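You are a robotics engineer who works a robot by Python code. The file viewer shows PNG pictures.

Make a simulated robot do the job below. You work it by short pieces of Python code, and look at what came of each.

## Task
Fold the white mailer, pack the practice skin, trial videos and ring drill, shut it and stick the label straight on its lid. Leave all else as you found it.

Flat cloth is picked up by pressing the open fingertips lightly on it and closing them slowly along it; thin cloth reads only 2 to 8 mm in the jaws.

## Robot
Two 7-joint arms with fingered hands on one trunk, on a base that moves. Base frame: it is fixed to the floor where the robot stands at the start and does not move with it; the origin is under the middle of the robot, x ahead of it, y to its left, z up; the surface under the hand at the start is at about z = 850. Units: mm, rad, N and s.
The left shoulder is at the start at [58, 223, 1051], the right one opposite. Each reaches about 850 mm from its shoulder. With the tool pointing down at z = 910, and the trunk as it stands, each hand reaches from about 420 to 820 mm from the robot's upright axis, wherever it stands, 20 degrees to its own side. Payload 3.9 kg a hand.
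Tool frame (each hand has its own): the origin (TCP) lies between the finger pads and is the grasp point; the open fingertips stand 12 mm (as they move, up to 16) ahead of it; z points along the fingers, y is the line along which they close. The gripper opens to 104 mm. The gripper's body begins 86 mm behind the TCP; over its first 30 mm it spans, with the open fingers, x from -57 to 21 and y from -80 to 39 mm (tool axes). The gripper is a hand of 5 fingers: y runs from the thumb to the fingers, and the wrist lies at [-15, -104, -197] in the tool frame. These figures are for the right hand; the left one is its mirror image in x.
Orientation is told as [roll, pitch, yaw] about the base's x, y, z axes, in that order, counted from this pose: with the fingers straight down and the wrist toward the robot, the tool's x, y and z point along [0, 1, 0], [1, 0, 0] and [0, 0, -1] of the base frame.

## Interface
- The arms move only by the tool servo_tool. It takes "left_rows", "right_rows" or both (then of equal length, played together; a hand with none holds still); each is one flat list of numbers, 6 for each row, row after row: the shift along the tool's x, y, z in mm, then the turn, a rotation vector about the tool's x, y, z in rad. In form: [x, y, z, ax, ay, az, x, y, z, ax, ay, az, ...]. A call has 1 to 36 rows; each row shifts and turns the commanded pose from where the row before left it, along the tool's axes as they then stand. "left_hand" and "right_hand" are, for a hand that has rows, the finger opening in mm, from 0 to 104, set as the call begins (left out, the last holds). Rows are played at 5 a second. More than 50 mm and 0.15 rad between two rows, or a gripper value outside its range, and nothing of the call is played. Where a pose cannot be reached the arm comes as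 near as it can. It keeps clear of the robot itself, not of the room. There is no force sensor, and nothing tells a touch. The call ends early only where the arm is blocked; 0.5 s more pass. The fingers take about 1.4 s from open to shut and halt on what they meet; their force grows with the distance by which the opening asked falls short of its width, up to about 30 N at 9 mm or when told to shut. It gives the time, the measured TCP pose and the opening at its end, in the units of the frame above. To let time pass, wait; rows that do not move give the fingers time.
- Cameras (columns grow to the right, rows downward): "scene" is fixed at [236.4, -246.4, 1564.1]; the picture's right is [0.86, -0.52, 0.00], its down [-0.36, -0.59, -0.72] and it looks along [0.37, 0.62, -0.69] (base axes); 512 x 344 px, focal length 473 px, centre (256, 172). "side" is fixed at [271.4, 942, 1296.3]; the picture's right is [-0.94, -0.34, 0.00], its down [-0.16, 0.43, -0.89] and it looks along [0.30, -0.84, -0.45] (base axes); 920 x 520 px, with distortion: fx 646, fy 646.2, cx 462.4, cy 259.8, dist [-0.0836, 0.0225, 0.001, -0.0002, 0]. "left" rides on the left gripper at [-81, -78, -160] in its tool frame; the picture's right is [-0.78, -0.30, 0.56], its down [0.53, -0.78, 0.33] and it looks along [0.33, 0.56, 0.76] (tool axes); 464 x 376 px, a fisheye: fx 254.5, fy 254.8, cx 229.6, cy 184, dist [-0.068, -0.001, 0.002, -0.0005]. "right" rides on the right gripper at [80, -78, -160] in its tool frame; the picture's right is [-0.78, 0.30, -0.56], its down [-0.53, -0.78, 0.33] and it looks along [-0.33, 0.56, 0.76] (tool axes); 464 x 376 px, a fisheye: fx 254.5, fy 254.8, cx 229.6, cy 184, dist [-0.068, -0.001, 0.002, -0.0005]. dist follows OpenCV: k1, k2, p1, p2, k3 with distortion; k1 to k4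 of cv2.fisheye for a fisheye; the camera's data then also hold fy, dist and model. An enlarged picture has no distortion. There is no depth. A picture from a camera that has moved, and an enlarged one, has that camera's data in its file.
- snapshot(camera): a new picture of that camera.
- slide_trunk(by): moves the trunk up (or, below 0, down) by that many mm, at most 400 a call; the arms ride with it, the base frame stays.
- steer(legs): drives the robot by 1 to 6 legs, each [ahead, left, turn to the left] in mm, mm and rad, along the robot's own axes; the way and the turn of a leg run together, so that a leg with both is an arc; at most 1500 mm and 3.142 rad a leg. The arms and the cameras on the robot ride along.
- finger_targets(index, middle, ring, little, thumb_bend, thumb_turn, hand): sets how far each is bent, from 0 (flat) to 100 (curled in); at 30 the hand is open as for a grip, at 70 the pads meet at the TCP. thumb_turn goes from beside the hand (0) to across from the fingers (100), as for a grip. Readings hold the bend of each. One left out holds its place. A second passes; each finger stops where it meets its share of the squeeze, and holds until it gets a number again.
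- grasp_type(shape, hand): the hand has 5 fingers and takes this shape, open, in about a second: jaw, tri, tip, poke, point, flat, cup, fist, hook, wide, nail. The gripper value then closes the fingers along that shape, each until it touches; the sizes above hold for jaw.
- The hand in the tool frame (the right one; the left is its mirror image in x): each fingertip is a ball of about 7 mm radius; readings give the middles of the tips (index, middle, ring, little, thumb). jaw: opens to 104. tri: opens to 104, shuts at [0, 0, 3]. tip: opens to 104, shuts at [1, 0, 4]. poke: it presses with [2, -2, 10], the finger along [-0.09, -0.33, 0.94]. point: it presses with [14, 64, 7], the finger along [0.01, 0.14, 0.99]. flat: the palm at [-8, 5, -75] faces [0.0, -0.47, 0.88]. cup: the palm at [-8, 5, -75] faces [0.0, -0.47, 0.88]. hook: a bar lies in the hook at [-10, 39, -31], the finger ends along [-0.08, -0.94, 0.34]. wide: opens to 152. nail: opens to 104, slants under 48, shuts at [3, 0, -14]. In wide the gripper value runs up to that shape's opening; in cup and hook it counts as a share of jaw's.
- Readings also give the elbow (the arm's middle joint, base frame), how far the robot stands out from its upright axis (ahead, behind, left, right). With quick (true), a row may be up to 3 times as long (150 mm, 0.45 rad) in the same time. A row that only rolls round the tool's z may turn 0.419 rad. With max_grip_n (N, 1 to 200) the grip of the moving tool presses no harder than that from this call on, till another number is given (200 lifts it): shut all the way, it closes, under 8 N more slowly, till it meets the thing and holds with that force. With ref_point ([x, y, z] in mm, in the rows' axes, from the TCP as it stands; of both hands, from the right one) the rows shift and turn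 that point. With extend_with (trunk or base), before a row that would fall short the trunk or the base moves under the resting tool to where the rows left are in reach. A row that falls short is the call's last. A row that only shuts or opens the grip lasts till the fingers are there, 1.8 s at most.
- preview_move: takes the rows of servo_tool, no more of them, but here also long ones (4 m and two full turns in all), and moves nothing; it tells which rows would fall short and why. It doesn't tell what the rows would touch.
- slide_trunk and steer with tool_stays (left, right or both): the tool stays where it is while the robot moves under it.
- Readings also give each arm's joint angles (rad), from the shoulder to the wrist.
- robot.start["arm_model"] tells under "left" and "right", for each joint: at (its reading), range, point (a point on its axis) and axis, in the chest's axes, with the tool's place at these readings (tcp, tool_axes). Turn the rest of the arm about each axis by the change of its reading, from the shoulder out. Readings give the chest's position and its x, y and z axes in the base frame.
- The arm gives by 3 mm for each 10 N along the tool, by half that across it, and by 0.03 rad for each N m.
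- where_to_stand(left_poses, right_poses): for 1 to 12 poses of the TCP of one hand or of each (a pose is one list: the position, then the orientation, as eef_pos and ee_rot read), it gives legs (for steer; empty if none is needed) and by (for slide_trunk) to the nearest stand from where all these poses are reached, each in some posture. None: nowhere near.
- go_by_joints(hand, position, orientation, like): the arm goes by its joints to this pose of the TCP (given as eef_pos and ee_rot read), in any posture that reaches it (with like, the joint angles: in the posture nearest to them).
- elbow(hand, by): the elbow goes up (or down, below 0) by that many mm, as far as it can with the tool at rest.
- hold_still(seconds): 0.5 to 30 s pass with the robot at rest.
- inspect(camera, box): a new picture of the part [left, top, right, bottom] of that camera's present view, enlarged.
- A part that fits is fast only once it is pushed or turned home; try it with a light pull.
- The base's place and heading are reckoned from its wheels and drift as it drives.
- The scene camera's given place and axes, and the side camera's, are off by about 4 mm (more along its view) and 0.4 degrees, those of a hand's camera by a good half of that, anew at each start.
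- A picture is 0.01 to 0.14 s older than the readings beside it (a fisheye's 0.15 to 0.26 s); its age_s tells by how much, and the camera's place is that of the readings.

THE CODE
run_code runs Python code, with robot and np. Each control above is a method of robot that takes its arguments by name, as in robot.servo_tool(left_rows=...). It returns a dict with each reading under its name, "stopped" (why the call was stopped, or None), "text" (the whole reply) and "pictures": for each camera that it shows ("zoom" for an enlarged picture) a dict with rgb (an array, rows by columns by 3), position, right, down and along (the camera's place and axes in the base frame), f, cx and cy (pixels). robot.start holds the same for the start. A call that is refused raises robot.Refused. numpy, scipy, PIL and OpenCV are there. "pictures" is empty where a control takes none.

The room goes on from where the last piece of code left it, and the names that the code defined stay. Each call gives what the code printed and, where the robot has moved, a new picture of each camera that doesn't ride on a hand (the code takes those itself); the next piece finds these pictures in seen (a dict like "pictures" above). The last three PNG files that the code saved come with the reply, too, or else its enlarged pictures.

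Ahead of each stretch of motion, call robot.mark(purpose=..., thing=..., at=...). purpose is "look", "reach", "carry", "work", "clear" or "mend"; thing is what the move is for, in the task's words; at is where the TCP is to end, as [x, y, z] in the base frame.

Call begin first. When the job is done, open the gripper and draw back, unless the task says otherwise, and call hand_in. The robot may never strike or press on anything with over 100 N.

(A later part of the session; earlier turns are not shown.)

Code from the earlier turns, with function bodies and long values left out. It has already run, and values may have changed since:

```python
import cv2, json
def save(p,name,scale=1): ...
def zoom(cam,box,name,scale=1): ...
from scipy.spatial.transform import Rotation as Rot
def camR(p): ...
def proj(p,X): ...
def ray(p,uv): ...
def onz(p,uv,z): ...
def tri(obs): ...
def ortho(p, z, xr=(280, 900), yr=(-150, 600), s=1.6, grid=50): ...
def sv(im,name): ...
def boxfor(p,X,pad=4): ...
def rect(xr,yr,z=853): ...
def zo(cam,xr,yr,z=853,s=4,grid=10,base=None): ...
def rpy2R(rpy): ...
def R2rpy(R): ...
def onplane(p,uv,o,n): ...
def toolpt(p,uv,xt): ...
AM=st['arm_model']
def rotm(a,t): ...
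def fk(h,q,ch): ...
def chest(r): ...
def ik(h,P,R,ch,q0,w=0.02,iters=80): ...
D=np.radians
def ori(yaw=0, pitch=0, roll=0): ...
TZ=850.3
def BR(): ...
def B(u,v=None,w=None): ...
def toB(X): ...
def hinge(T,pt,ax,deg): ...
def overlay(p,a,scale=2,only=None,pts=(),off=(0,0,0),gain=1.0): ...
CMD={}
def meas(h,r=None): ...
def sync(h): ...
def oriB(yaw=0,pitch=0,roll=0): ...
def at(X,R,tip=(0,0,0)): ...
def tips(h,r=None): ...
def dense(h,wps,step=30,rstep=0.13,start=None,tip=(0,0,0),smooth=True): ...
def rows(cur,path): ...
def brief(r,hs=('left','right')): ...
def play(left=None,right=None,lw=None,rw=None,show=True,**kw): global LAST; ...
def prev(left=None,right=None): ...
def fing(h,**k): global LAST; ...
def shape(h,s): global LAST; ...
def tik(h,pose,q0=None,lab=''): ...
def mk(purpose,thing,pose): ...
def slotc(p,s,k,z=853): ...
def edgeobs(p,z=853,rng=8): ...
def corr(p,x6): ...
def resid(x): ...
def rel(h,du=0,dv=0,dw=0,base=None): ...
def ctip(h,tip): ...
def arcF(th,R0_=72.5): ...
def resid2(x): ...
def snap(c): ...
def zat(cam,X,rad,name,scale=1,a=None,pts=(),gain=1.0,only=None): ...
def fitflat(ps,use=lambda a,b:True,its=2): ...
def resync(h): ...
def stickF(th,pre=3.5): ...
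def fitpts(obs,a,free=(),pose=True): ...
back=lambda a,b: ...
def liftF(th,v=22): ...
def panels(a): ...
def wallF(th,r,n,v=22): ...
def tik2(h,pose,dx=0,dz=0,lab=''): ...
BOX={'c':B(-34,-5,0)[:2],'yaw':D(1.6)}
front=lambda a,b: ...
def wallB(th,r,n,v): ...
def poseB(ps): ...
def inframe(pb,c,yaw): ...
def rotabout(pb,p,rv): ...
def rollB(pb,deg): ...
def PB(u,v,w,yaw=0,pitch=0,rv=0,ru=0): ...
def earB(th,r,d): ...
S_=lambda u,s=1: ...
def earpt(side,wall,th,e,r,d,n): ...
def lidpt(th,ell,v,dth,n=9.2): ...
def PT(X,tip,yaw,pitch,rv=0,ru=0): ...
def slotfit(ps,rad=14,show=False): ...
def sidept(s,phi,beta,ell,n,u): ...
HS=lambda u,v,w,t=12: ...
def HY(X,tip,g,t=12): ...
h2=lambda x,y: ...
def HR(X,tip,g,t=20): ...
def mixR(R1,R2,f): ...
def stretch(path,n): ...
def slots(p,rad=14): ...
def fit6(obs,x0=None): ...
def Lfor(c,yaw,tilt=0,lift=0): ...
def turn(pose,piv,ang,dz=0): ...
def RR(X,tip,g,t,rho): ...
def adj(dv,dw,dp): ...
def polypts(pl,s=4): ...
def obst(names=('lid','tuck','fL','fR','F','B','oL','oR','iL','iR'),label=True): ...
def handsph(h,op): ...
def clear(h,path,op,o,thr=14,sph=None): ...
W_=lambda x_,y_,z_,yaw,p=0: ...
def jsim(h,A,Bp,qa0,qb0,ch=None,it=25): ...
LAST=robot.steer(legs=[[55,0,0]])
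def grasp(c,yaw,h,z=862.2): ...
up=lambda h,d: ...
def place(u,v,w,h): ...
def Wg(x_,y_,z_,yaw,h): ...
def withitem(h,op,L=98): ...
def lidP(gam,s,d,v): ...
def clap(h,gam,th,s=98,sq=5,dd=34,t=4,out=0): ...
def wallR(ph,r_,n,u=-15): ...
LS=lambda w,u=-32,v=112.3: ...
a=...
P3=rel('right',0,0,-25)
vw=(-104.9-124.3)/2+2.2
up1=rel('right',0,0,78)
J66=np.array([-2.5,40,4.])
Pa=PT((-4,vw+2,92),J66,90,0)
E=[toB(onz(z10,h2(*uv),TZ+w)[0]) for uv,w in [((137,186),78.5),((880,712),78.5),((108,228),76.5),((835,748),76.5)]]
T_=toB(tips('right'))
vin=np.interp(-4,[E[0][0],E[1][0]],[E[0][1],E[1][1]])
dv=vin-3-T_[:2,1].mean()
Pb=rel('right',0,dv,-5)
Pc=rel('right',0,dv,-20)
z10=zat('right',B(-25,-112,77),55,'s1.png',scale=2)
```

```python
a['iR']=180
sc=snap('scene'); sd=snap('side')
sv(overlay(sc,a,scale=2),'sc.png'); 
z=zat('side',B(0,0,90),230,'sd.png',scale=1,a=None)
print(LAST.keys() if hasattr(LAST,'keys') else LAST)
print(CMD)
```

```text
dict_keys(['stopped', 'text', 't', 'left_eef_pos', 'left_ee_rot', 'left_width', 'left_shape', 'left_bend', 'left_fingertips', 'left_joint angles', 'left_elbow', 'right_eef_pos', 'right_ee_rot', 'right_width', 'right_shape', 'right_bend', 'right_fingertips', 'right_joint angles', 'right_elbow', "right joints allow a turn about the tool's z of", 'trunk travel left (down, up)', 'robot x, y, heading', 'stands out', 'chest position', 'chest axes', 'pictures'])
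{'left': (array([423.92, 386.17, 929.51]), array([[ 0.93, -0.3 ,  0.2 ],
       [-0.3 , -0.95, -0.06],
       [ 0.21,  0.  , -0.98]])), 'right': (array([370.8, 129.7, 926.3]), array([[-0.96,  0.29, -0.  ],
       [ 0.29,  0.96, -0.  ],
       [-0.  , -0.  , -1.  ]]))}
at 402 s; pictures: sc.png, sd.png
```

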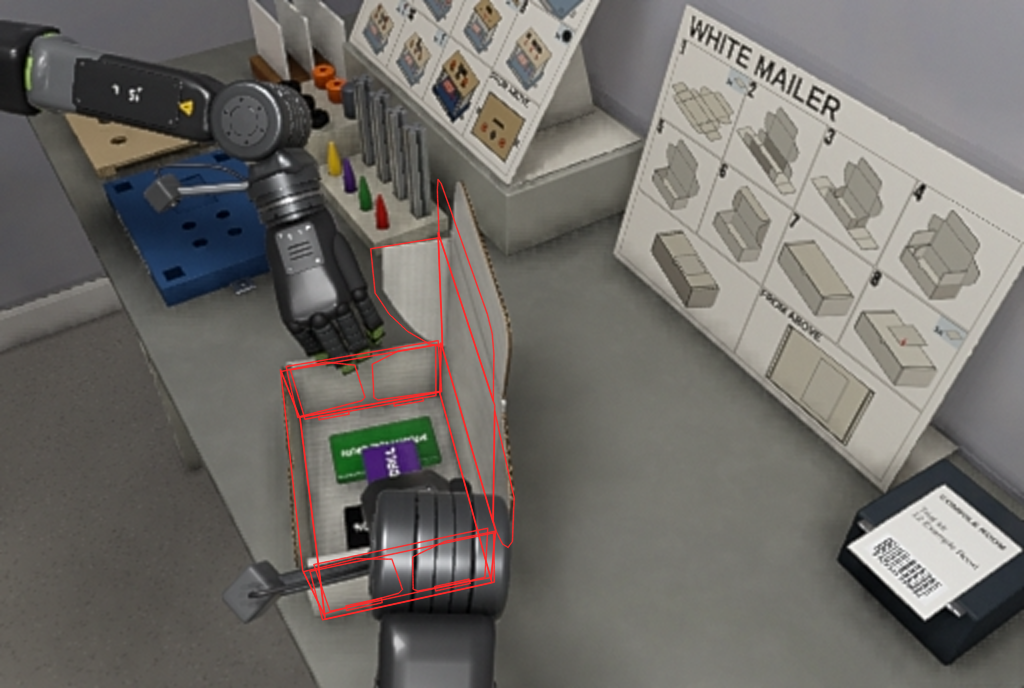

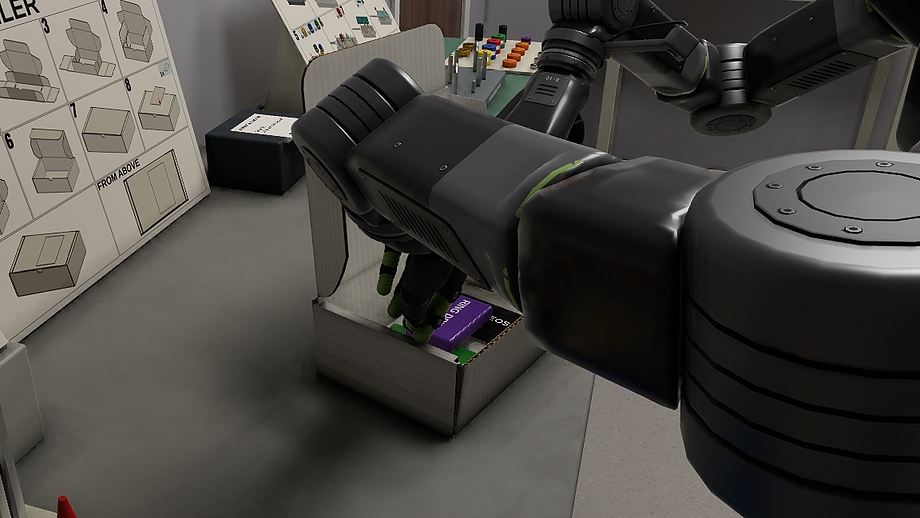

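```python
zat('scene',np.array([830,250,1000]),260,'board.png',scale=2)
pl=snap('left'); pr=snap('right')
sv(np.hstack([cv2.resize(pl['rgb'],None,fx=1.5,fy=1.5,interpolation=cv2.INTER_CUBIC),cv2.resize(pr['rgb'],None,fx=1.5,fy=1.5,interpolation=cv2.INTER_CUBIC)]),'hands.png')
```

```text
at 402 s; pictures: board.png, hands.png
```

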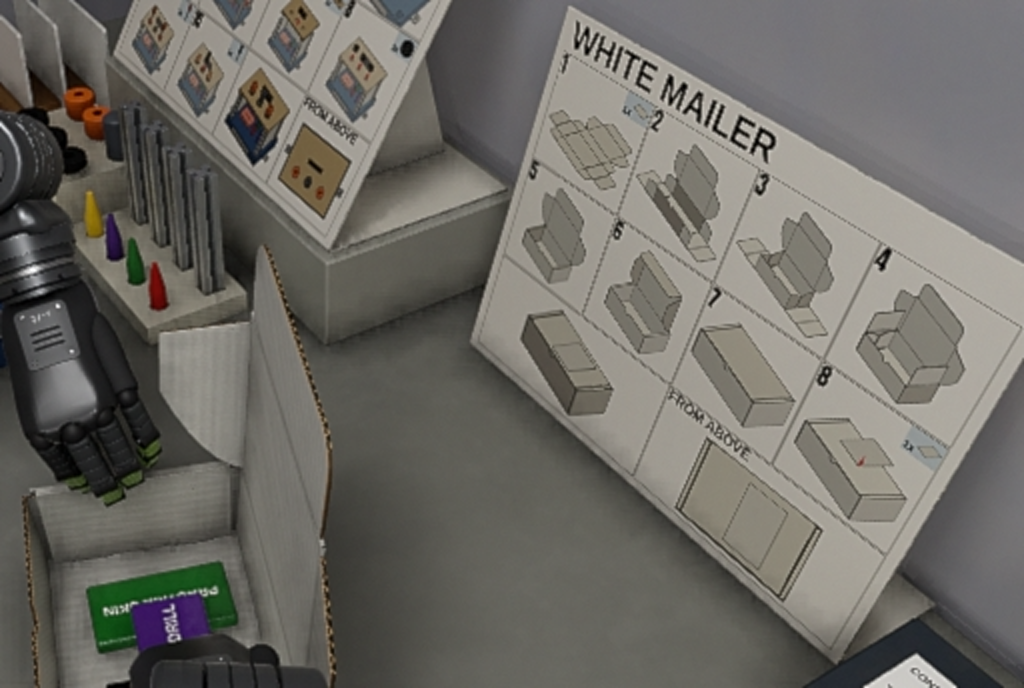

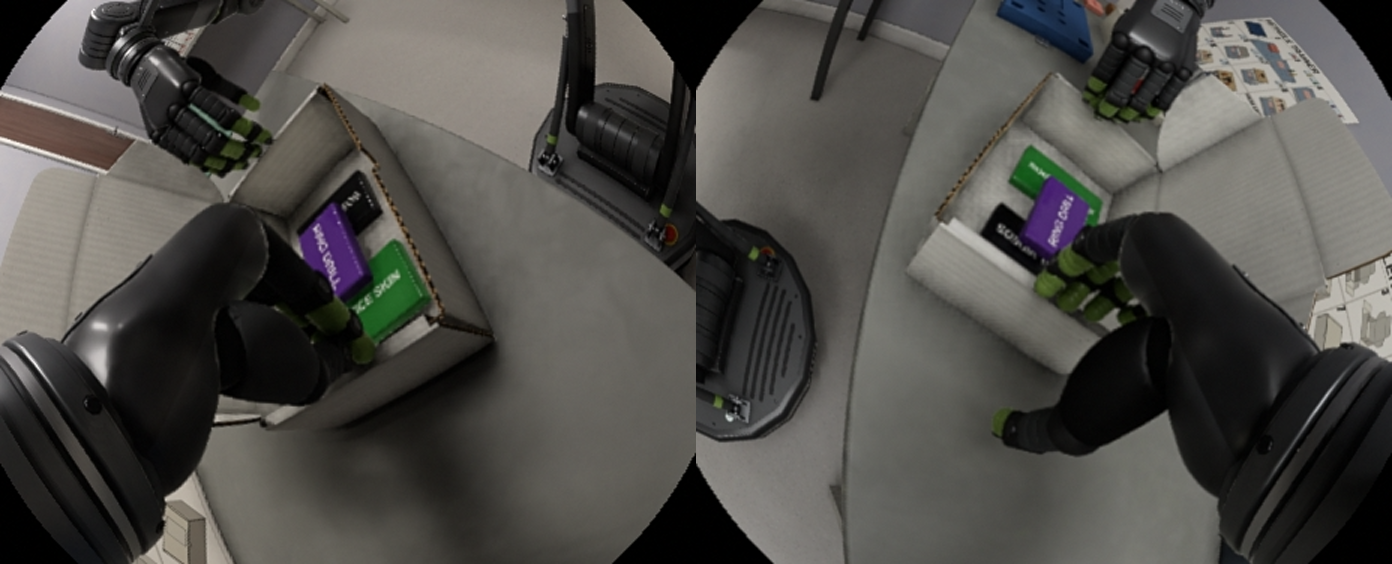

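```python
zl=zat('left',B(-20,-107,20),85,'rwall.png',scale=2,gain=1.4)
zr=zat('right',B(0,107,20),95,'lwall.png',scale=2,gain=1.4)
zs=zat('scene',B(0,107,30),95,'lwall2.png',scale=2,gain=1.4)
```

```text
at 402 s; pictures: rwall.png, lwall.png, lwall2.png
```

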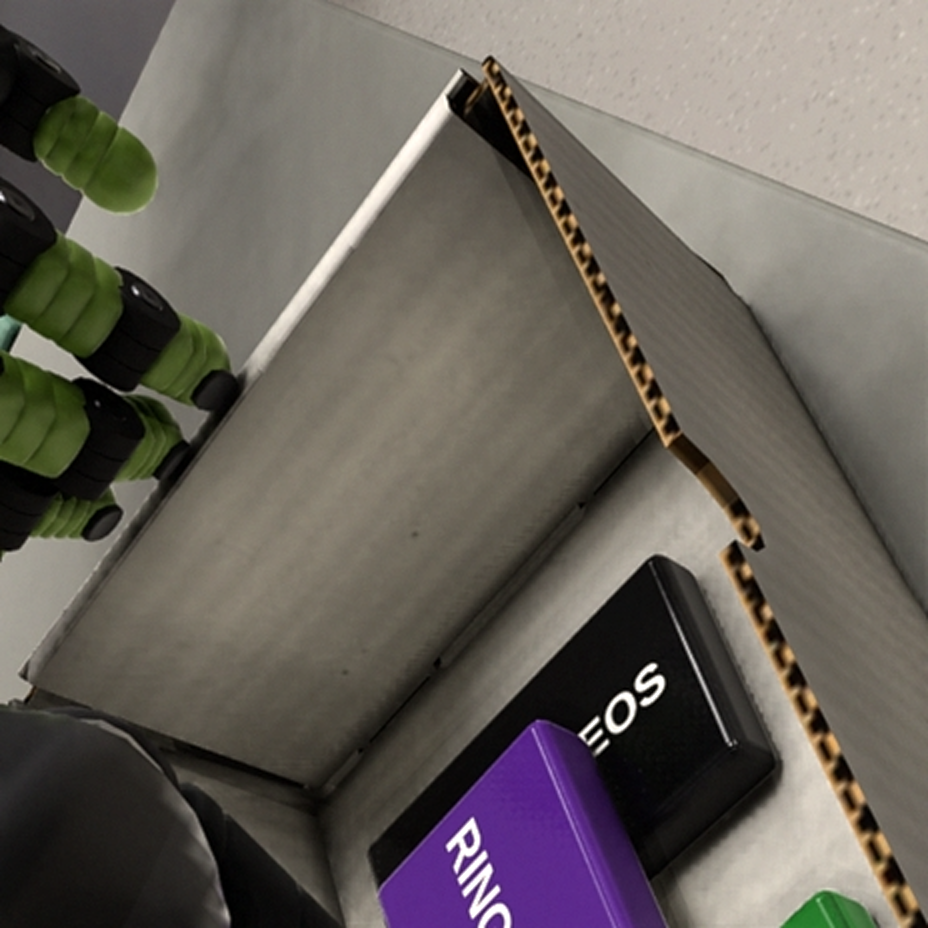

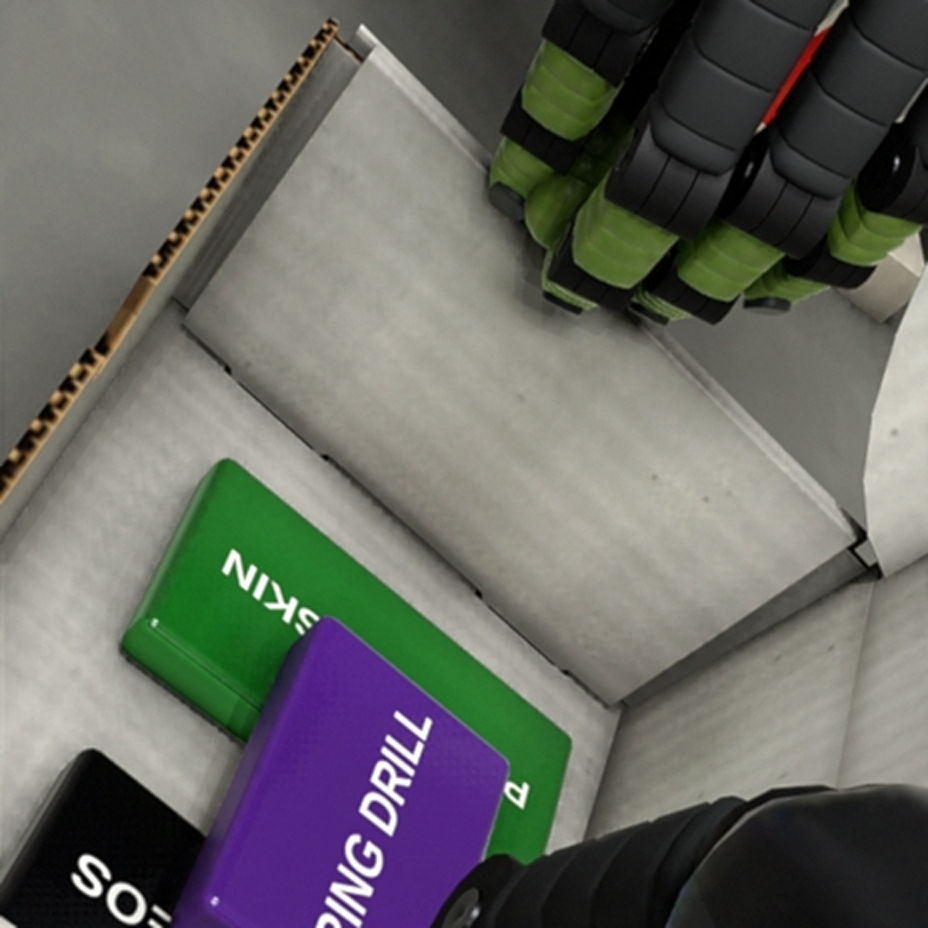

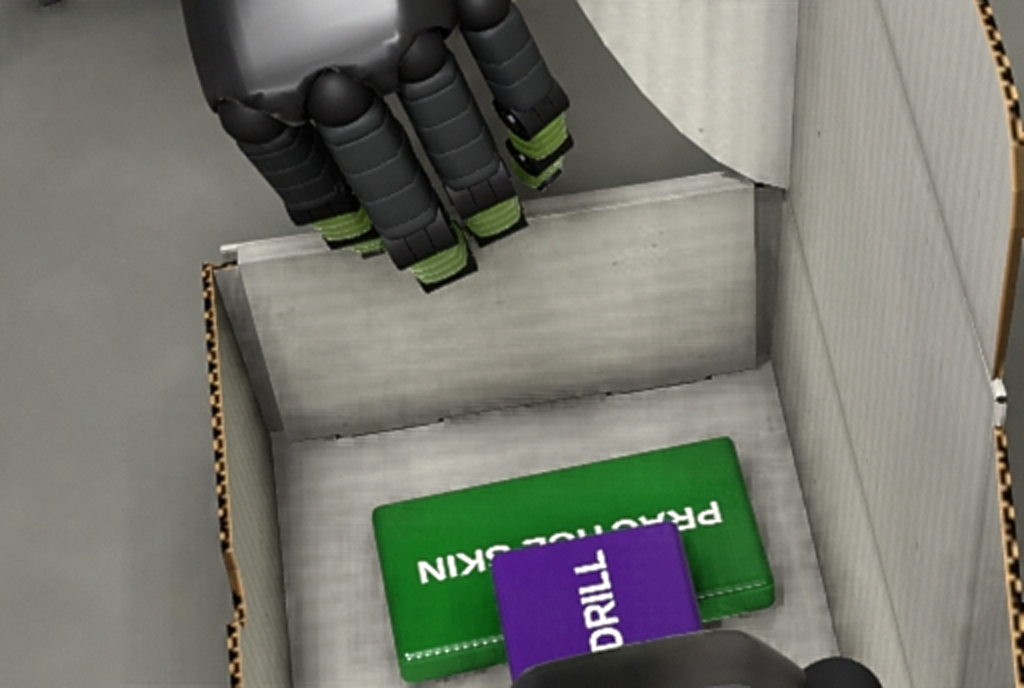

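```python
old=dict(BOX)
obs=[]
for p,pts,s in [(zs,[(337,437),(441,420),(609,395),(709,377)],1),(zr,[(229,371),(327,458),(479,594),(567,674)],1),(zl,[(582,506),(438,664),(360,752)],-1)]:
    for uv,u in zip(pts,(-52.5,-23,23,52.5)):
        print(toB(onz(p,h2(*uv),TZ+2.5)).round(1))
        obs.append((p,h2(*uv),None,(u,s*106.5,2.5)))
obs+=[(zl,h2(490,58),'F',1),(zr,h2(333,20),'F',2),(zs,h2(207,265),'F',2)]
a=fitpts(obs,a,free=('F',))
for h in ('left','right'): print(h,toB(tips(h)).round(1))
print(LAST['chest position'],[np.round(fk(h,LAST[h+'_joint angles'],chest(LAST))[2][1]) for h in ('left','right')]); print(AM['right']['range'])
```

```text
[[-52.  112.    2.5]]
[[-23.2 111.4   2.5]]
[[ 23.9 109.3   2.5]]
[[ 52.5 109.3   2.5]]
[[-52.3 111.3   2.5]]
[[-23.9 110.7   2.5]]
[[ 23.  109.4   2.5]]
[[ 52.  108.2   2.5]]
[[ -29.8 -102.3    2.5]]
[[  17.1 -103.8    2.5]]
[[  45.4 -104.2    2.5]]
box [433.8 277.4] -12.35 {'F': np.float64(76.4)} [ 3.7  3.3  4.2  6.   3.6  4.   3.4  4.9  3.4 18.3  3.7 15.7  6.6  9.3]
left [[-35.8 108.1  79.3]
 [-19.5  95.2  78.1]
 [ -5.1  96.8  86.9]
 [  8.3  94.4 101.7]
 [-27.6 100.1  82.3]]
right [[ -31.4 -116.7   81.8]
 [ -15.1 -116.3   81.8]
 [   2.1 -117.2   85.8]
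 [  17.4 -119.    98.1]
 [ -31.8 -196.9   79.9]]
[-30.2, 208.6, 1190.7] [array([   9.,  430., 1190.]), array([   8.,  -16., 1190.])]
[[-1.15192, 2.96706], [-0.40143, 2.56563], [-2.56563, 2.56563], [0.03491, 2.51327], [-2.86234, 2.86234], [-2.00713, 2.00713], [-3.00197, 3.00197]]
at 402 s; pictures: none, as the robot has not moved
```

```python
BOX.update(old); a['F']=84
obs=[]
for p,pts,s,us in [(zs,[(337,437),(441,420),(609,395),(709,377)],1,(-52.5,-23,23,52.5)),(zr,[(229,371),(327,458),(479,594),(567,674)],1,(-52.5,-23,23,52.5)),(zl,[(582,506),(438,664),(360,752)],-1,(-23,23,52.5))]:
    for uv,u in zip(pts,us): obs.append((p,h2(*uv),None,(u,s*106.5,2.5)))
obs+=[(zl,h2(490,58),'F',1),(zr,h2(333,20),'F',2),(zs,h2(207,265),'F',2)]
a=fitpts(obs,a,free=('F',))
for h in ('left','right'): print(h,toB(tips(h)).round(1))
def ikrep(h,poses,lab='',dx=0,dy=0,dz=0,q0=None):
    c=chest(LAST); ch=(c[0]+[dx,dy,dz],c[1]); q=np.array(q0 if q0 is not None else LAST[h+'_joint angles'])
    for i,ps in enumerate(poses):
        q,ep,er,mg,pts=ik(h,ps[0],ps[1],ch,q)
        print(lab,i,'ok' if ep<2 and er<.02 else 'NO %.0f %.2f'%(ep,er),'%.2f'%mg,q.round(2),'el',pts[3].round(0),'wr',pts[5].round(0))
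    return q
cur=dict(BOX); BOX.update(c=np.array([450.,200.]),yaw=0.)
def tuckP(th,d=45,gam=90,n=1.3):  # point on the tuck, n = offset to the outer side
    t=D(th); return lidP(gam,139+d*np.cos(t)+n*np.sin(t),d*np.sin(t)-n*np.cos(t),0)
def flapP(sg,th,d=42,s=95,gam=90,n=1.3):
    t=D(th); return lidP(gam,s,d*np.sin(t)-n*np.cos(t),sg*(104+d*np.cos(t)+n*np.sin(t)))
def tuckPose(th,pitch,v=-40,lean=15,d=45,gam=90):
    Rm=BR()@Rot.from_rotvec([0,-D(pitch),0]).as_matrix()@Rot.from_rotvec([D(lean),0,0]).as_matrix()@ori(0,0,0)
    return at(B(tuckP(th,d,gam)+[0,v,0]),Rm,(0,0,2))
for lean in (0,20):
    ikrep('right',[tuckPose(th,p,lean=lean) for th,p in [(0,10),(35,35),(70,55),(105,75)]],'tuck%d'%lean)
for t in (20,40):
    ikrep('right',[HR(flapP(-1,th),(0,0,2),hd-90,t) for th,hd in [(0,75),(35,50),(70,30),(105,15)]],'flap%d'%t)
BOX.update(cur)
```

```text
box [419.1 278.6] -18.43 {'F': np.float64(84.5)} [0.7 0.6 0.9 0.7 0.2 0.9 0.1 0.4 0.5 0.3 0.6 2.6 2.8 2.8]
left [[-32.8 107.1  79.3]
 [-15.2  96.1  78.1]
 [ -1.   99.2  86.9]
 [ 12.5  98.2 101.7]
 [-23.8 100.1  82.3]]
right [[  -4.5 -115.9   81.8]
 [  11.6 -113.7   81.8]
 [  28.8 -112.8   85.8]
 [  44.2 -113.    98.1]
 [   3.6 -195.7   79.9]]
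tuck0 0 ok 0.59 [ 1.87  0.45 -1.6   1.77  1.03 -1.41  1.37] el [ 300. -143. 1270.] wr [ 394.  145. 1286.]
tuck0 1 ok 0.38 [ 1.7   0.5  -1.63  2.14  0.39 -1.61  1.64] el [ 303. -157. 1220.] wr [ 305.  145. 1204.]
tuck0 2 ok 0.28 [ 0.65  0.3  -0.94  2.23 -0.62 -1.4   0.93] el [203. -98. 939.] wr [ 265.  145. 1108.]
tuck0 3 ok 0.45 [ 0.38  0.32 -0.93  2.07 -1.26 -1.01  1.31] el [ 129. -103.  897.] wr [ 267.  145. 1003.]
tuck20 0 ok 0.65 [ 1.55  0.62 -1.26  1.87  0.94 -1.28  1.34] el [ 286. -191. 1182.] wr [ 397.   78. 1269.]
tuck20 1 ok 0.31 [ 1.27  0.69 -1.21  2.2   0.27 -1.27  1.48] el [ 261. -210. 1111.] wr [ 315.   78. 1190.]
tuck20 2 ok 0.24 [ 0.76  0.63 -1.01  2.28 -0.39 -1.09  1.36] el [ 200. -195.  992.] wr [ 279.   78. 1099.]
tuck20 3 ok 0.41 [ 0.38  0.52 -0.85  2.1  -1.18 -0.68  1.65] el [ 121. -165.  920.] wr [283.  78. 999.]
flap20 0 ok 0.62 [ 0.4   0.62 -0.23  1.9   1.05 -0.79  1.08] el [ 124. -203.  945.] wr [ 381. -105. 1073.]
flap20 1 ok 0.30 [ 0.22  0.36 -0.22  2.22  0.17 -1.02  1.64] el [  87. -129.  892.] wr [ 303.  -19. 1073.]
flap20 2 ok 0.24 [ 0.21  0.15 -0.45  2.27 -0.49 -1.28  1.91] el [ 86. -56. 873.] wr [ 272.   75. 1073.]
flap20 3 ok 0.38 [ 0.27 -0.03 -0.63  2.13 -0.91 -1.48  2.07] el [104.   4. 876.] wr [ 276.  157. 1073.]
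flap40 0 ok 0.57 [ 0.65  0.75 -0.46  1.94  0.88 -1.05  1.25] el [ 167. -232. 1000.] wr [ 388.  -76. 1136.]
flap40 1 ok 0.31 [ 0.6   0.62 -0.55  2.21  0.28 -1.43  1.81] el [ 170. -199.  970.] wr [ 323.    4. 1136.]
flap40 2 ok 0.28 [ 0.42  0.03 -0.42  2.23 -0.43 -1.71  1.56] el [150. -17. 894.] wr [ 298.   90. 1136.]
flap40 3 ok 0.21 [ 0.44 -0.16 -0.54  2.09 -0.82 -1.8   1.69] el [152.  47. 902.] wr [ 305.  165. 1136.]
at 402 s; pictures: none, as the robot has not moved
```

```python
Lp=PB(-32,112,56,-90,12)
print(np.degrees(Rot.from_matrix(Lp[1]@CMD['left'][1].T).as_rotvec()))
L1=PB(-32,112,92,-90,12)
Lpath=dense('left',[(*rel('left',0,2,10),5)])+[]
Lpath=Lpath+dense('left',[(*L1,3)],start=Lpath[-1])
Lpath+=dense('left',[(*Lp,10)],start=Lpath[-1])
Rpath=dense('right',[(*rel('right',0,0,-4),1.5)])
print(len(Lpath),len(Rpath))
mk('work','white mailer: press the right wall home, take hold of the left wall',Rpath[-1])
r=play(Lpath,Rpath,lw=44)
print(toB(tips('left')).round(1))
zl=zat('left',B(0,-107,20),85,'rwall.png',scale=2,gain=1.4)
```

```text
[-7.67 15.07 -2.04]
10 3
t 404.8 stopped None
  left box [-30.3 110.6  58.5] rpy [   0.1  -12.3 -107.8] meas-cmd [ 1.7 -1.4  2.5] [-0.3 -0.   0.7] w 43.3 bend [53.0, 53.0, 53.0, 53.0, 54.0, 100.0] q [ 1.32  0.89 -1.5   1.47 -0.86  1.25  1.62]
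  right box [   2.1 -155.5   83.8] rpy [-0.4 -2.6 73. ] meas-cmd [ 0.8  1.1 11.8] [ 2.4 -1.1 -0.3] w 65.2 bend [45.0, 45.0, 45.0, 45.0, 45.0, 99.0] q [ 0.7   0.64 -0.68  2.1   1.21 -1.41 -0.25]
[[-35.4  80.8  61.5]
 [-19.2  81.2  61.4]
 [ -1.8  82.5  65.1]
 [ 11.4  82.7  77.4]
 [-30.9 139.5  49.7]]
at 405 s; pictures: scene, side, rwall.png
```

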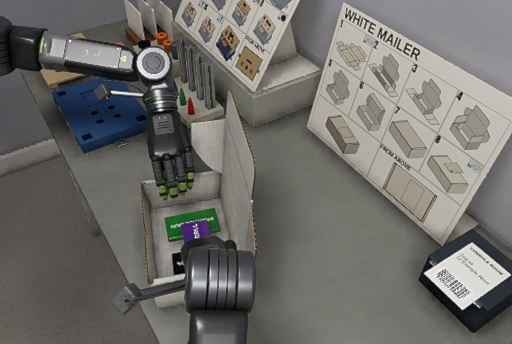

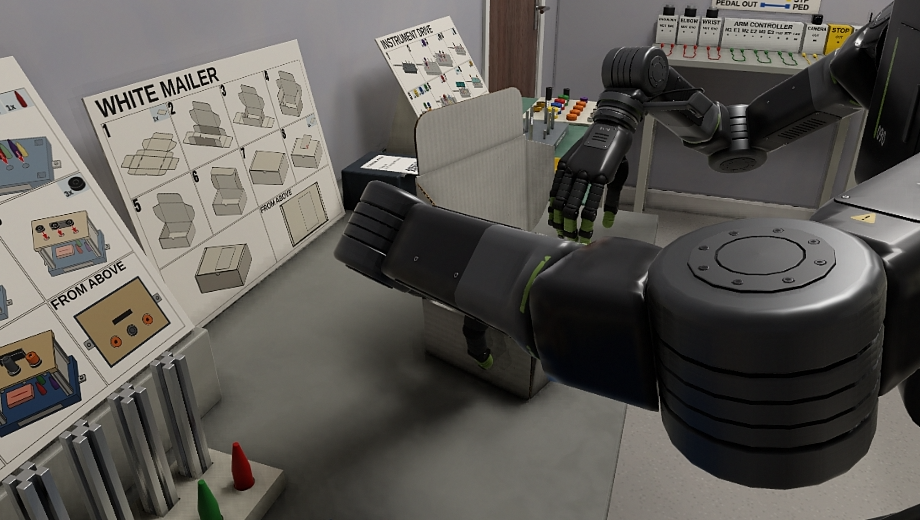

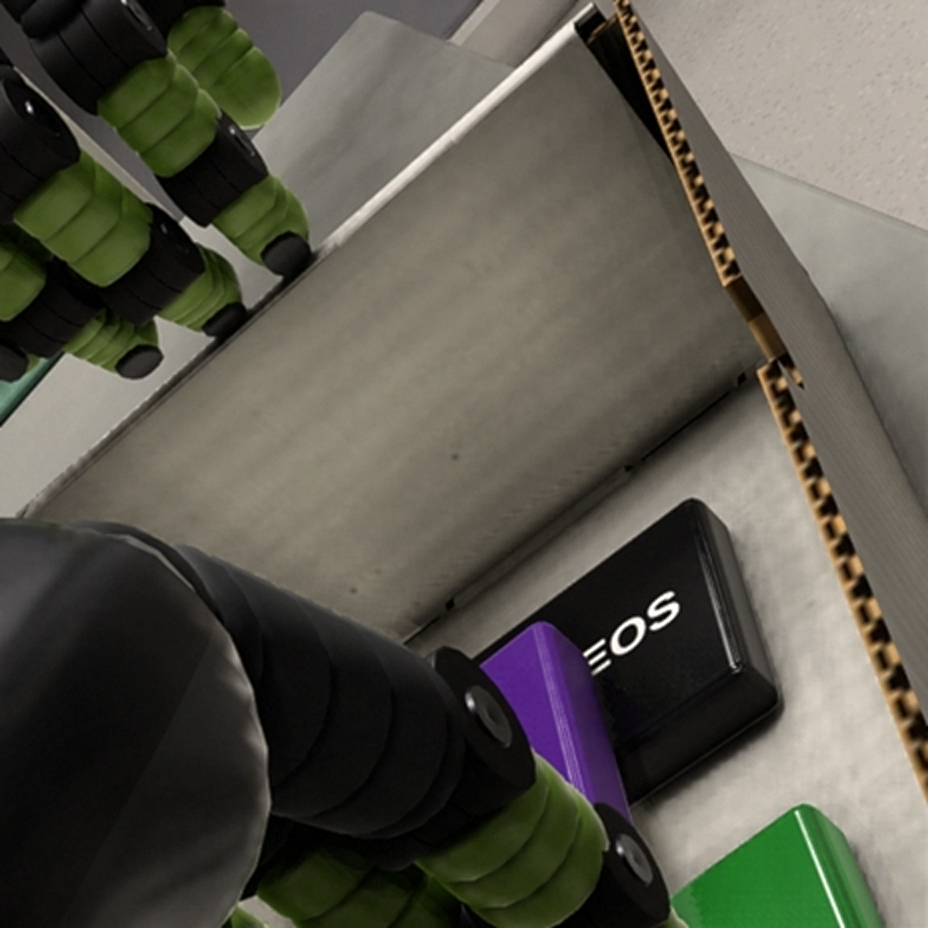

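```python
Lp=rel('left',0,1.5,0)
mk('reach','white mailer, left wall',Lp)
r=play([Lp]*6,[CMD['right']]*3+dense('right',[(*rel('right',0,0,8),3)]),lw=0)
print(toB(tips('left')).round(1)); print(toB(tips('right')).round(1))
zl=zat('left',B(0,-107,20),85,'rwall.png',scale=2,gain=1.4)
```

```text
t 406.5 stopped None
  left box [-30.1 112.3  57.7] rpy [   0.1  -12.3 -107.9] meas-cmd [ 1.9 -1.2  1.7] [-0.3  0.   0.5] w 4.1 bend [67.0, 67.0, 67.0, 67.0, 68.0, 100.0] q [ 1.32  0.89 -1.5   1.46 -0.86  1.26  1.62]
  right box [   2.3 -156.1   85. ] rpy [-0.3 -1.3 73.1] meas-cmd [1.  0.4 5. ] [ 1.2 -0.7 -0.2] w 67.3 bend [43.0, 44.0, 45.0, 45.0, 45.0, 99.0] q [ 0.72  0.63 -0.69  2.1   1.21 -1.43 -0.23]
[[-36.7 101.8  55.9]
 [-18.8 102.2  55.5]
 [ -2.  100.9  58.6]
 [ 13.1 103.   70.8]
 [-30.3 123.   51.3]]
[[  -4.4 -114.2   81.3]
 [  11.6 -114.5   82.3]
 [  29.1 -113.9   86.4]
 [  44.5 -114.    98.7]
 [   4.  -196.8   81.1]]
at 407 s; pictures: scene, side, rwall.png
```

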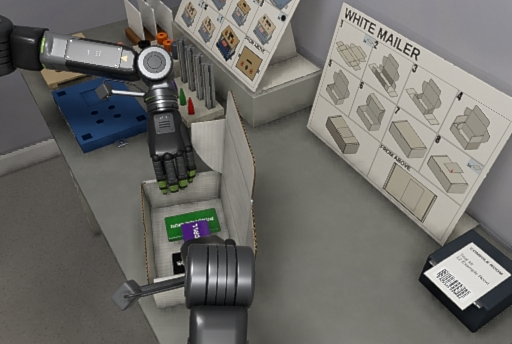

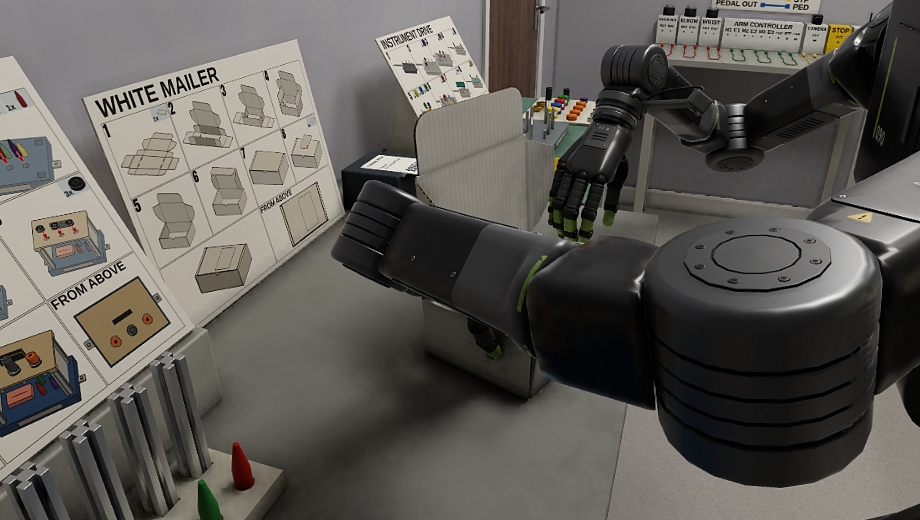

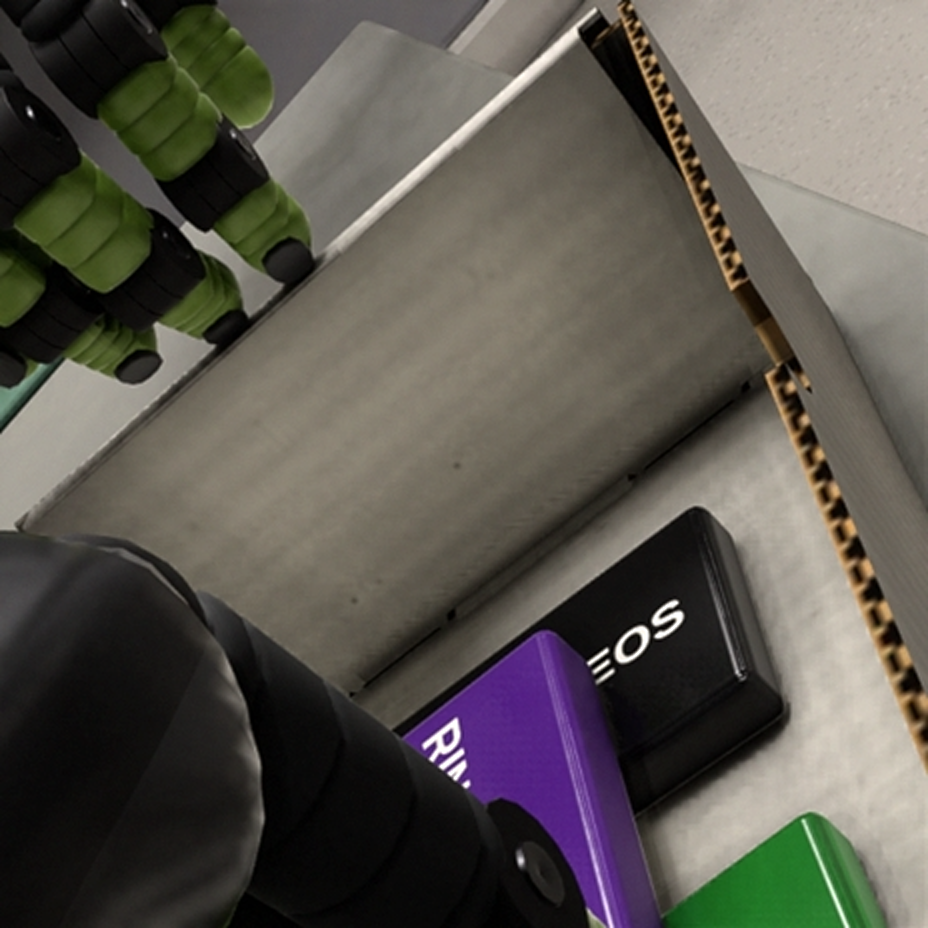

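```python
bl=poseB(CMD['left']); br=poseB(rel('right',0,0,1.8))
c0,y0=BOX['c'].copy(),BOX['yaw']; c1,y1=np.array([450.,203.]),0.
f=np.linspace(0,1,11)[1:]; f=f*f*(3-2*f)
Lpath=[inframe(bl,c0+(c1-c0)*k,y0+(y1-y0)*k) for k in f]; Rpath=[inframe(br,c0+(c1-c0)*k,y0+(y1-y0)*k) for k in f]
p=prev(Lpath,Rpath)
if 'short' not in p['text'].split('.')[0] or 'No row' in p['text'] or 'no row' in p['text']:
    pass
```

```text
every row is in reach
left fingertips at the last pose, as now bent (base frame): [[414.0, 305.0, 905.0], [431.0, 304.0, 906.0], [448.0, 304.0, 909.0], [463.0, 306.0, 921.0], [420.0, 325.0, 901.0]]
right fingertips at the last pose, as now bent (base frame): [[444.0, 88.0, 927.0], [461.0, 87.0, 927.0], [478.0, 88.0, 931.0], [493.0, 89.0, 943.0], [452.0, 5.0, 928.0]]
at 407 s; pictures: scene, side
```

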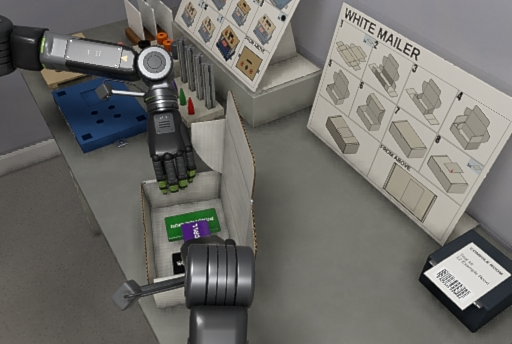

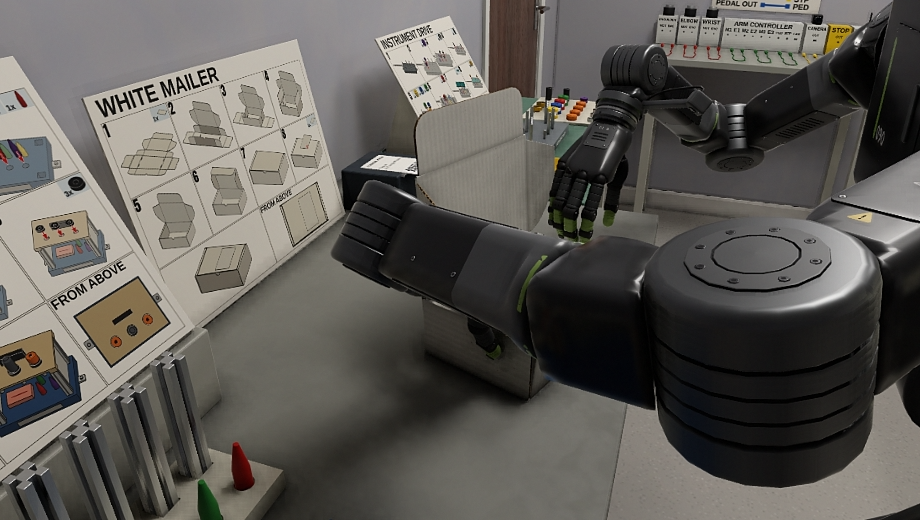

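```python
mk('carry','white mailer: slide it square and away from the table edge',Rpath[-1])
BOX.update(c=c1,yaw=y1)
r=play(Lpath,Rpath)
print(toB(tips('left')).round(1)); print(toB(tips('right')).round(1))
zs=zat('scene',B(30,0,120),230,'sc.png',scale=2,a=a)
zr=zat('right',B(60,0,170),200,'rc.png',scale=2,a=a)
zl=zat('left',B(40,-60,130),200,'lc.png',scale=2,a=a)
```

```text
t 409.0 stopped None
  left box [-28.9 112.9  56.3] rpy [  0.  -12.1 -90. ] meas-cmd [ 3.1 -0.6  0.3] [-0.1  0.  -0. ] w 2.4 bend [70.0, 70.0, 69.0, 69.0, 67.0, 100.0] q [ 1.36  0.88 -1.6   1.73 -1.02  0.82  2.08]
  right box [   1.3 -156.    83.8] rpy [-0.1 -0.7 91.5] meas-cmd [0.  0.6 2. ] [ 0.7 -0.  -0.2] w 64.9 bend [45.0, 44.0, 45.0, 45.0, 45.0, 99.0] q [ 0.88  0.65 -0.65  1.62  1.53 -1.58 -0.9 ]
[[-35.3 105.4  53.6]
 [-16.8 105.2  55. ]
 [ -0.6 104.4  58.5]
 [ 13.2 104.7  70.4]
 [-30.2 122.6  51.5]]
[[  -6.  -117.5   80.2]
 [  12.1 -115.7   80.1]
 [  28.2 -113.8   84.7]
 [  43.6 -113.7   96.9]
 [   3.  -196.7   80.3]]
at 409 s; pictures: scene, side, sc.png, rc.png, lc.png
```

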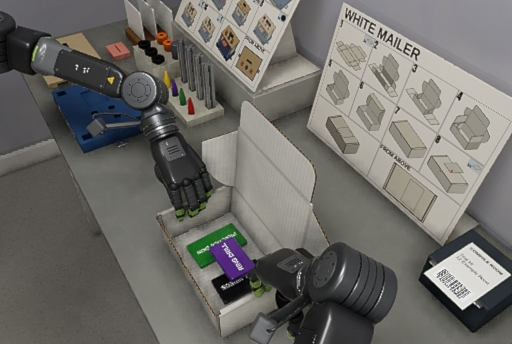

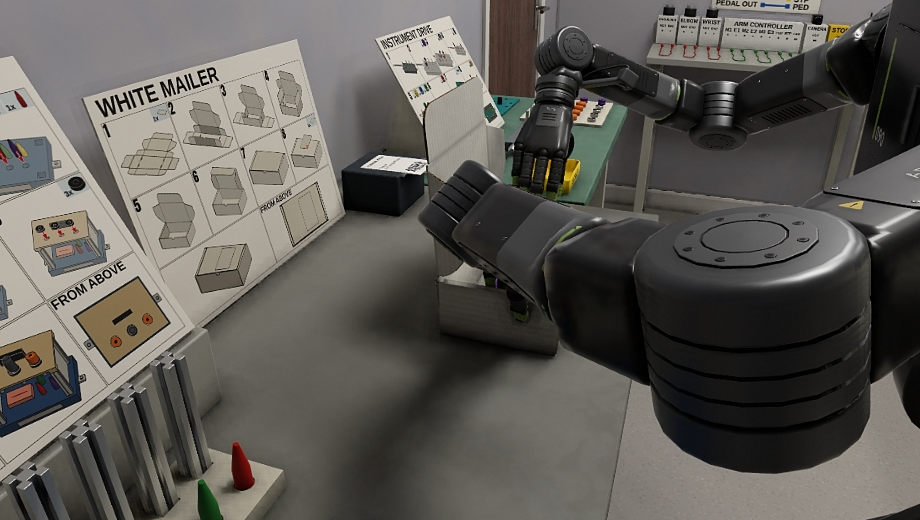

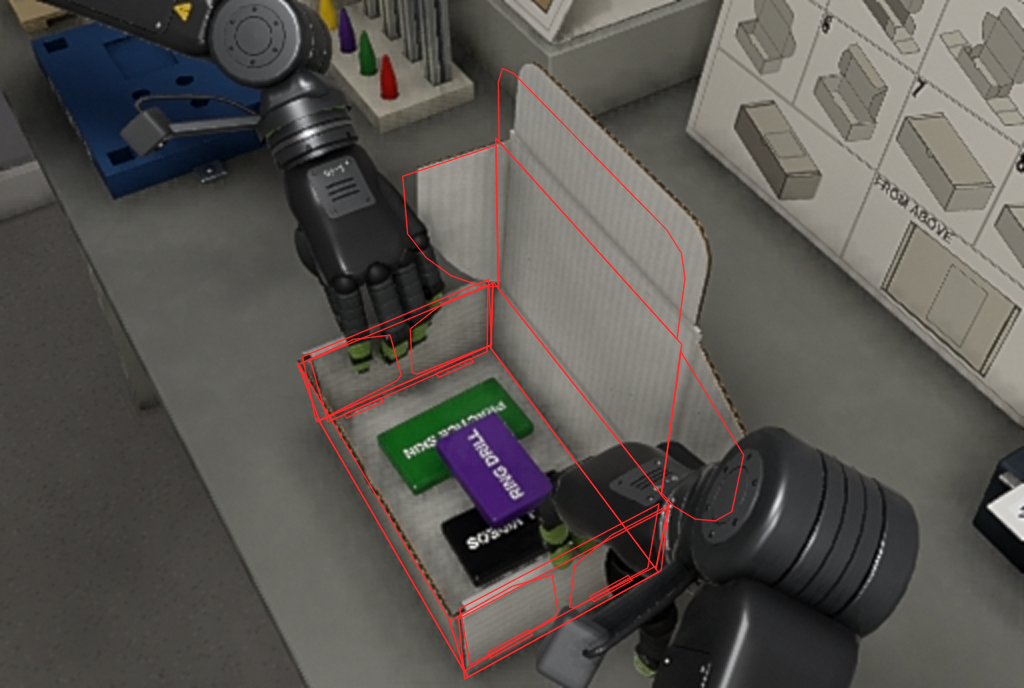

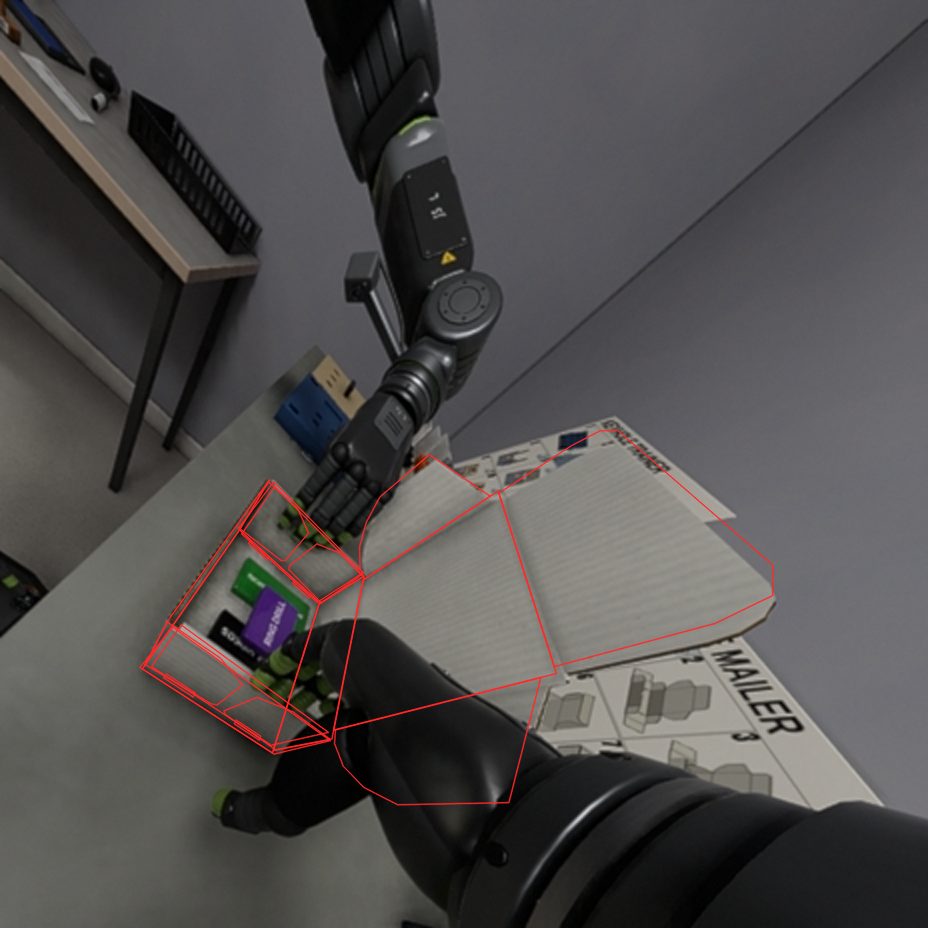

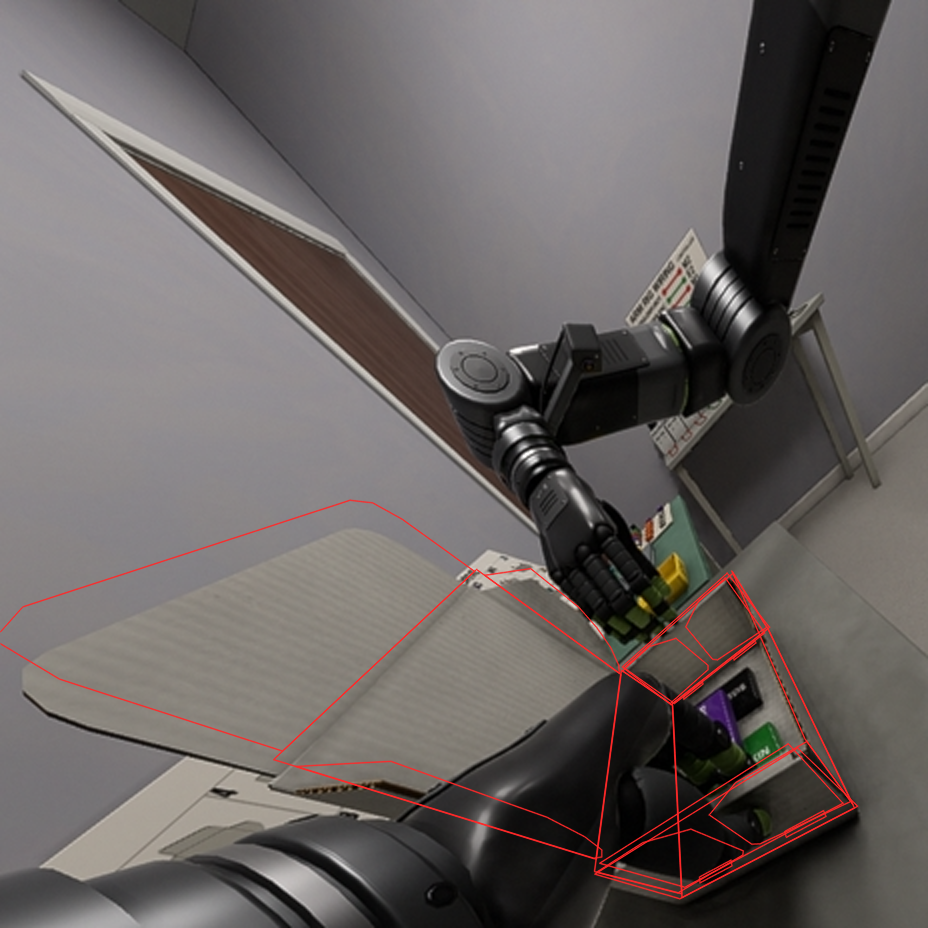

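```python
obs=[(zs,h2(513,131),'lid',2),(zs,h2(698,328),'lid',1),(zr,h2(497,492),'lid',2),(zr,h2(565,680),'lid',1),(zl,h2(271,789),'lid',2),(zs,h2(418,171),'fL',5),(zr,h2(436,458),'fL',5),
 (zs,h2(301,366),'F',2),(zs,h2(456,615),'F',1),(zs,h2(467,676),'base',0),(zr,h2(272,484),'F',2)]
a=fitpts(obs,a,free=('lid','fL','F'))
pn=panels(a); print(pn['lid'].round(1),pn['tuck'].round(1),pn['fR'].round(1))
```

```text
box [448.3 205.3] 1.11 {'lid': np.float64(-3.3), 'fL': np.float64(75.9), 'F': np.float64(89.1)} [4.2 1.6 7.5 2.1 3.8 3.9 2.  4.  1.7 0.6 3. ]
[[  75.1 -104.2   73.5]
 [  91.6 -104.2  211.4]
 [  91.6  104.2  211.4]
 [  75.1  104.2   73.5]] [[ 91.6 -99.7 211.4]
 [ 97.1 -99.7 257.7]
 [ 98.7 -94.2 271.5]
 [ 99.3 -80.4 276.4]
 [ 99.3  80.4 276.4]
 [ 98.7  94.2 271.5]
 [ 97.1  99.7 257.7]
 [ 91.6  99.7 211.4]] [[  75.3 -104.2   75.5]
 [  75.3 -117.1   77.5]
 [  76.5 -137.9   90.3]
 [  78.5 -154.7  110. ]
 [  81.2 -166.2  133.7]
 [  87.3 -166.2  184.9]
 [  90.8 -104.2  205.5]]
at 409 s; pictures: none, as the robot has not moved
```

```python
for o in ([(zs,h2(513,131)),(zl,h2(271,789))],[(zs,h2(698,328)),(zr,h2(565,680))]):
    X,e=tri(o); print(X.round(1),toB(X).round(1),e)
GL=96.5; HU=76.5
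def tuckPose(th,pitch,v=-40,lean=15,d=45,gam=90,dn=0):
    Rm=BR()@Rot.from_rotvec([0,-D(pitch),0]).as_matrix()@Rot.from_rotvec([D(lean),0,0]).as_matrix()@ori(0,0,0)
    return at(B(tuckP(th,d,gam)+[0,v,-dn]),Rm,(0,0,2))
print(tuckP(0,0,GL),tuckP(0,45,GL))
T0=tuckPose(0,8,v=-25,gam=GL)
above=(T0[0]-T0[1][:,2]*48,T0[1])
up=rel('right',0,-3,25)
mid=PB(-5,-140,215,62,0); mid2=PB(40,-70,305,22,6,0,10)
Rpath=dense('right',[(*up,12),(*mid,40),(*mid2,40),(*above,25),(*T0,14)],rstep=0.14)
O=obst(); clear('right',Rpath,66,O,thr=20)
Lpath=dense('left',[(*rel('left',0,0,-7),2.5)])
p=prev(Lpath,Rpath)
arc=[tuckPose(th,pt,v=-25,gam=GL-g,dn=dn) for th,pt,g,dn in [(15,24,4,2),(35,40,6,1.5),(70,60,6,0),(104,78,6,0)]]
ikrep('right',[up,mid,mid2,above,T0]+arc)
```

```text
[ 542.4  310.6 1059. ] [ 96.1 103.5 208.7] [0.8, 0.8]
[ 542.4  105.1 1062. ] [  92.1 -102.   211.7] [0.6, 0.6]
[ 93.53   0.   211.66] [ 98.62   0.   256.37]
right 20 {('oR', 'tip'): (1.3, 0), ('iR', 'tip'): (5.4, 0)}
every row is in reach
left fingertips at the last pose, as now bent (base frame): [[413.0, 307.0, 898.0], [432.0, 306.0, 899.0], [448.0, 306.0, 902.0], [462.0, 307.0, 914.0], [419.0, 325.0, 896.0]]
right fingertips at the last pose, as now bent (base frame): [[586.0, 189.0, 1111.0], [588.0, 173.0, 1106.0], [589.0, 155.0, 1106.0], [589.0, 138.0, 1114.0], [507.0, 181.0, 1099.0]]
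 0 ok 0.69 [ 1.22  0.83 -1.14  1.63  1.82 -1.31 -0.91] el [ 231. -243. 1112.] wr [ 469.  -61. 1154.]
 1 ok 0.65 [ 1.5   0.9  -1.22  1.86  1.69 -1.22 -0.15] el [ 228. -259. 1177.] wr [ 412.  -35. 1263.]
 2 ok 0.61 [ 1.76  0.74 -1.33  1.9   1.3  -1.19  0.89] el [ 261. -221. 1236.] wr [ 382.   42. 1327.]
 3 ok 0.74 [ 1.82  0.55 -1.44  1.73  1.15 -1.27  1.3 ] el [ 292. -169. 1258.] wr [ 413.  101. 1325.]
 4 ok 0.77 [ 1.71  0.53 -1.45  1.74  1.03 -1.24  1.35] el [ 302. -161. 1227.] wr [ 419.  114. 1279.]
 5 ok 0.48 [ 1.58  0.6  -1.41  2.03  0.61 -1.3   1.52] el [ 293. -181. 1190.] wr [ 352.  112. 1235.]
 6 ok 0.30 [ 1.25  0.59 -1.25  2.22  0.1  -1.39  1.46] el [ 278. -181. 1100.] wr [ 302.  111. 1177.]
 7 ok 0.26 [ 0.68  0.51 -1.01  2.25 -0.58 -1.12  1.27] el [ 198. -157.  963.] wr [ 271.  111. 1084.]
 8 ok 0.44 [ 0.4   0.45 -0.93  2.07 -1.3  -0.78  1.63] el [ 130. -143.  914.] wr [278. 111. 991.]
at 409 s; pictures: scene, side
```

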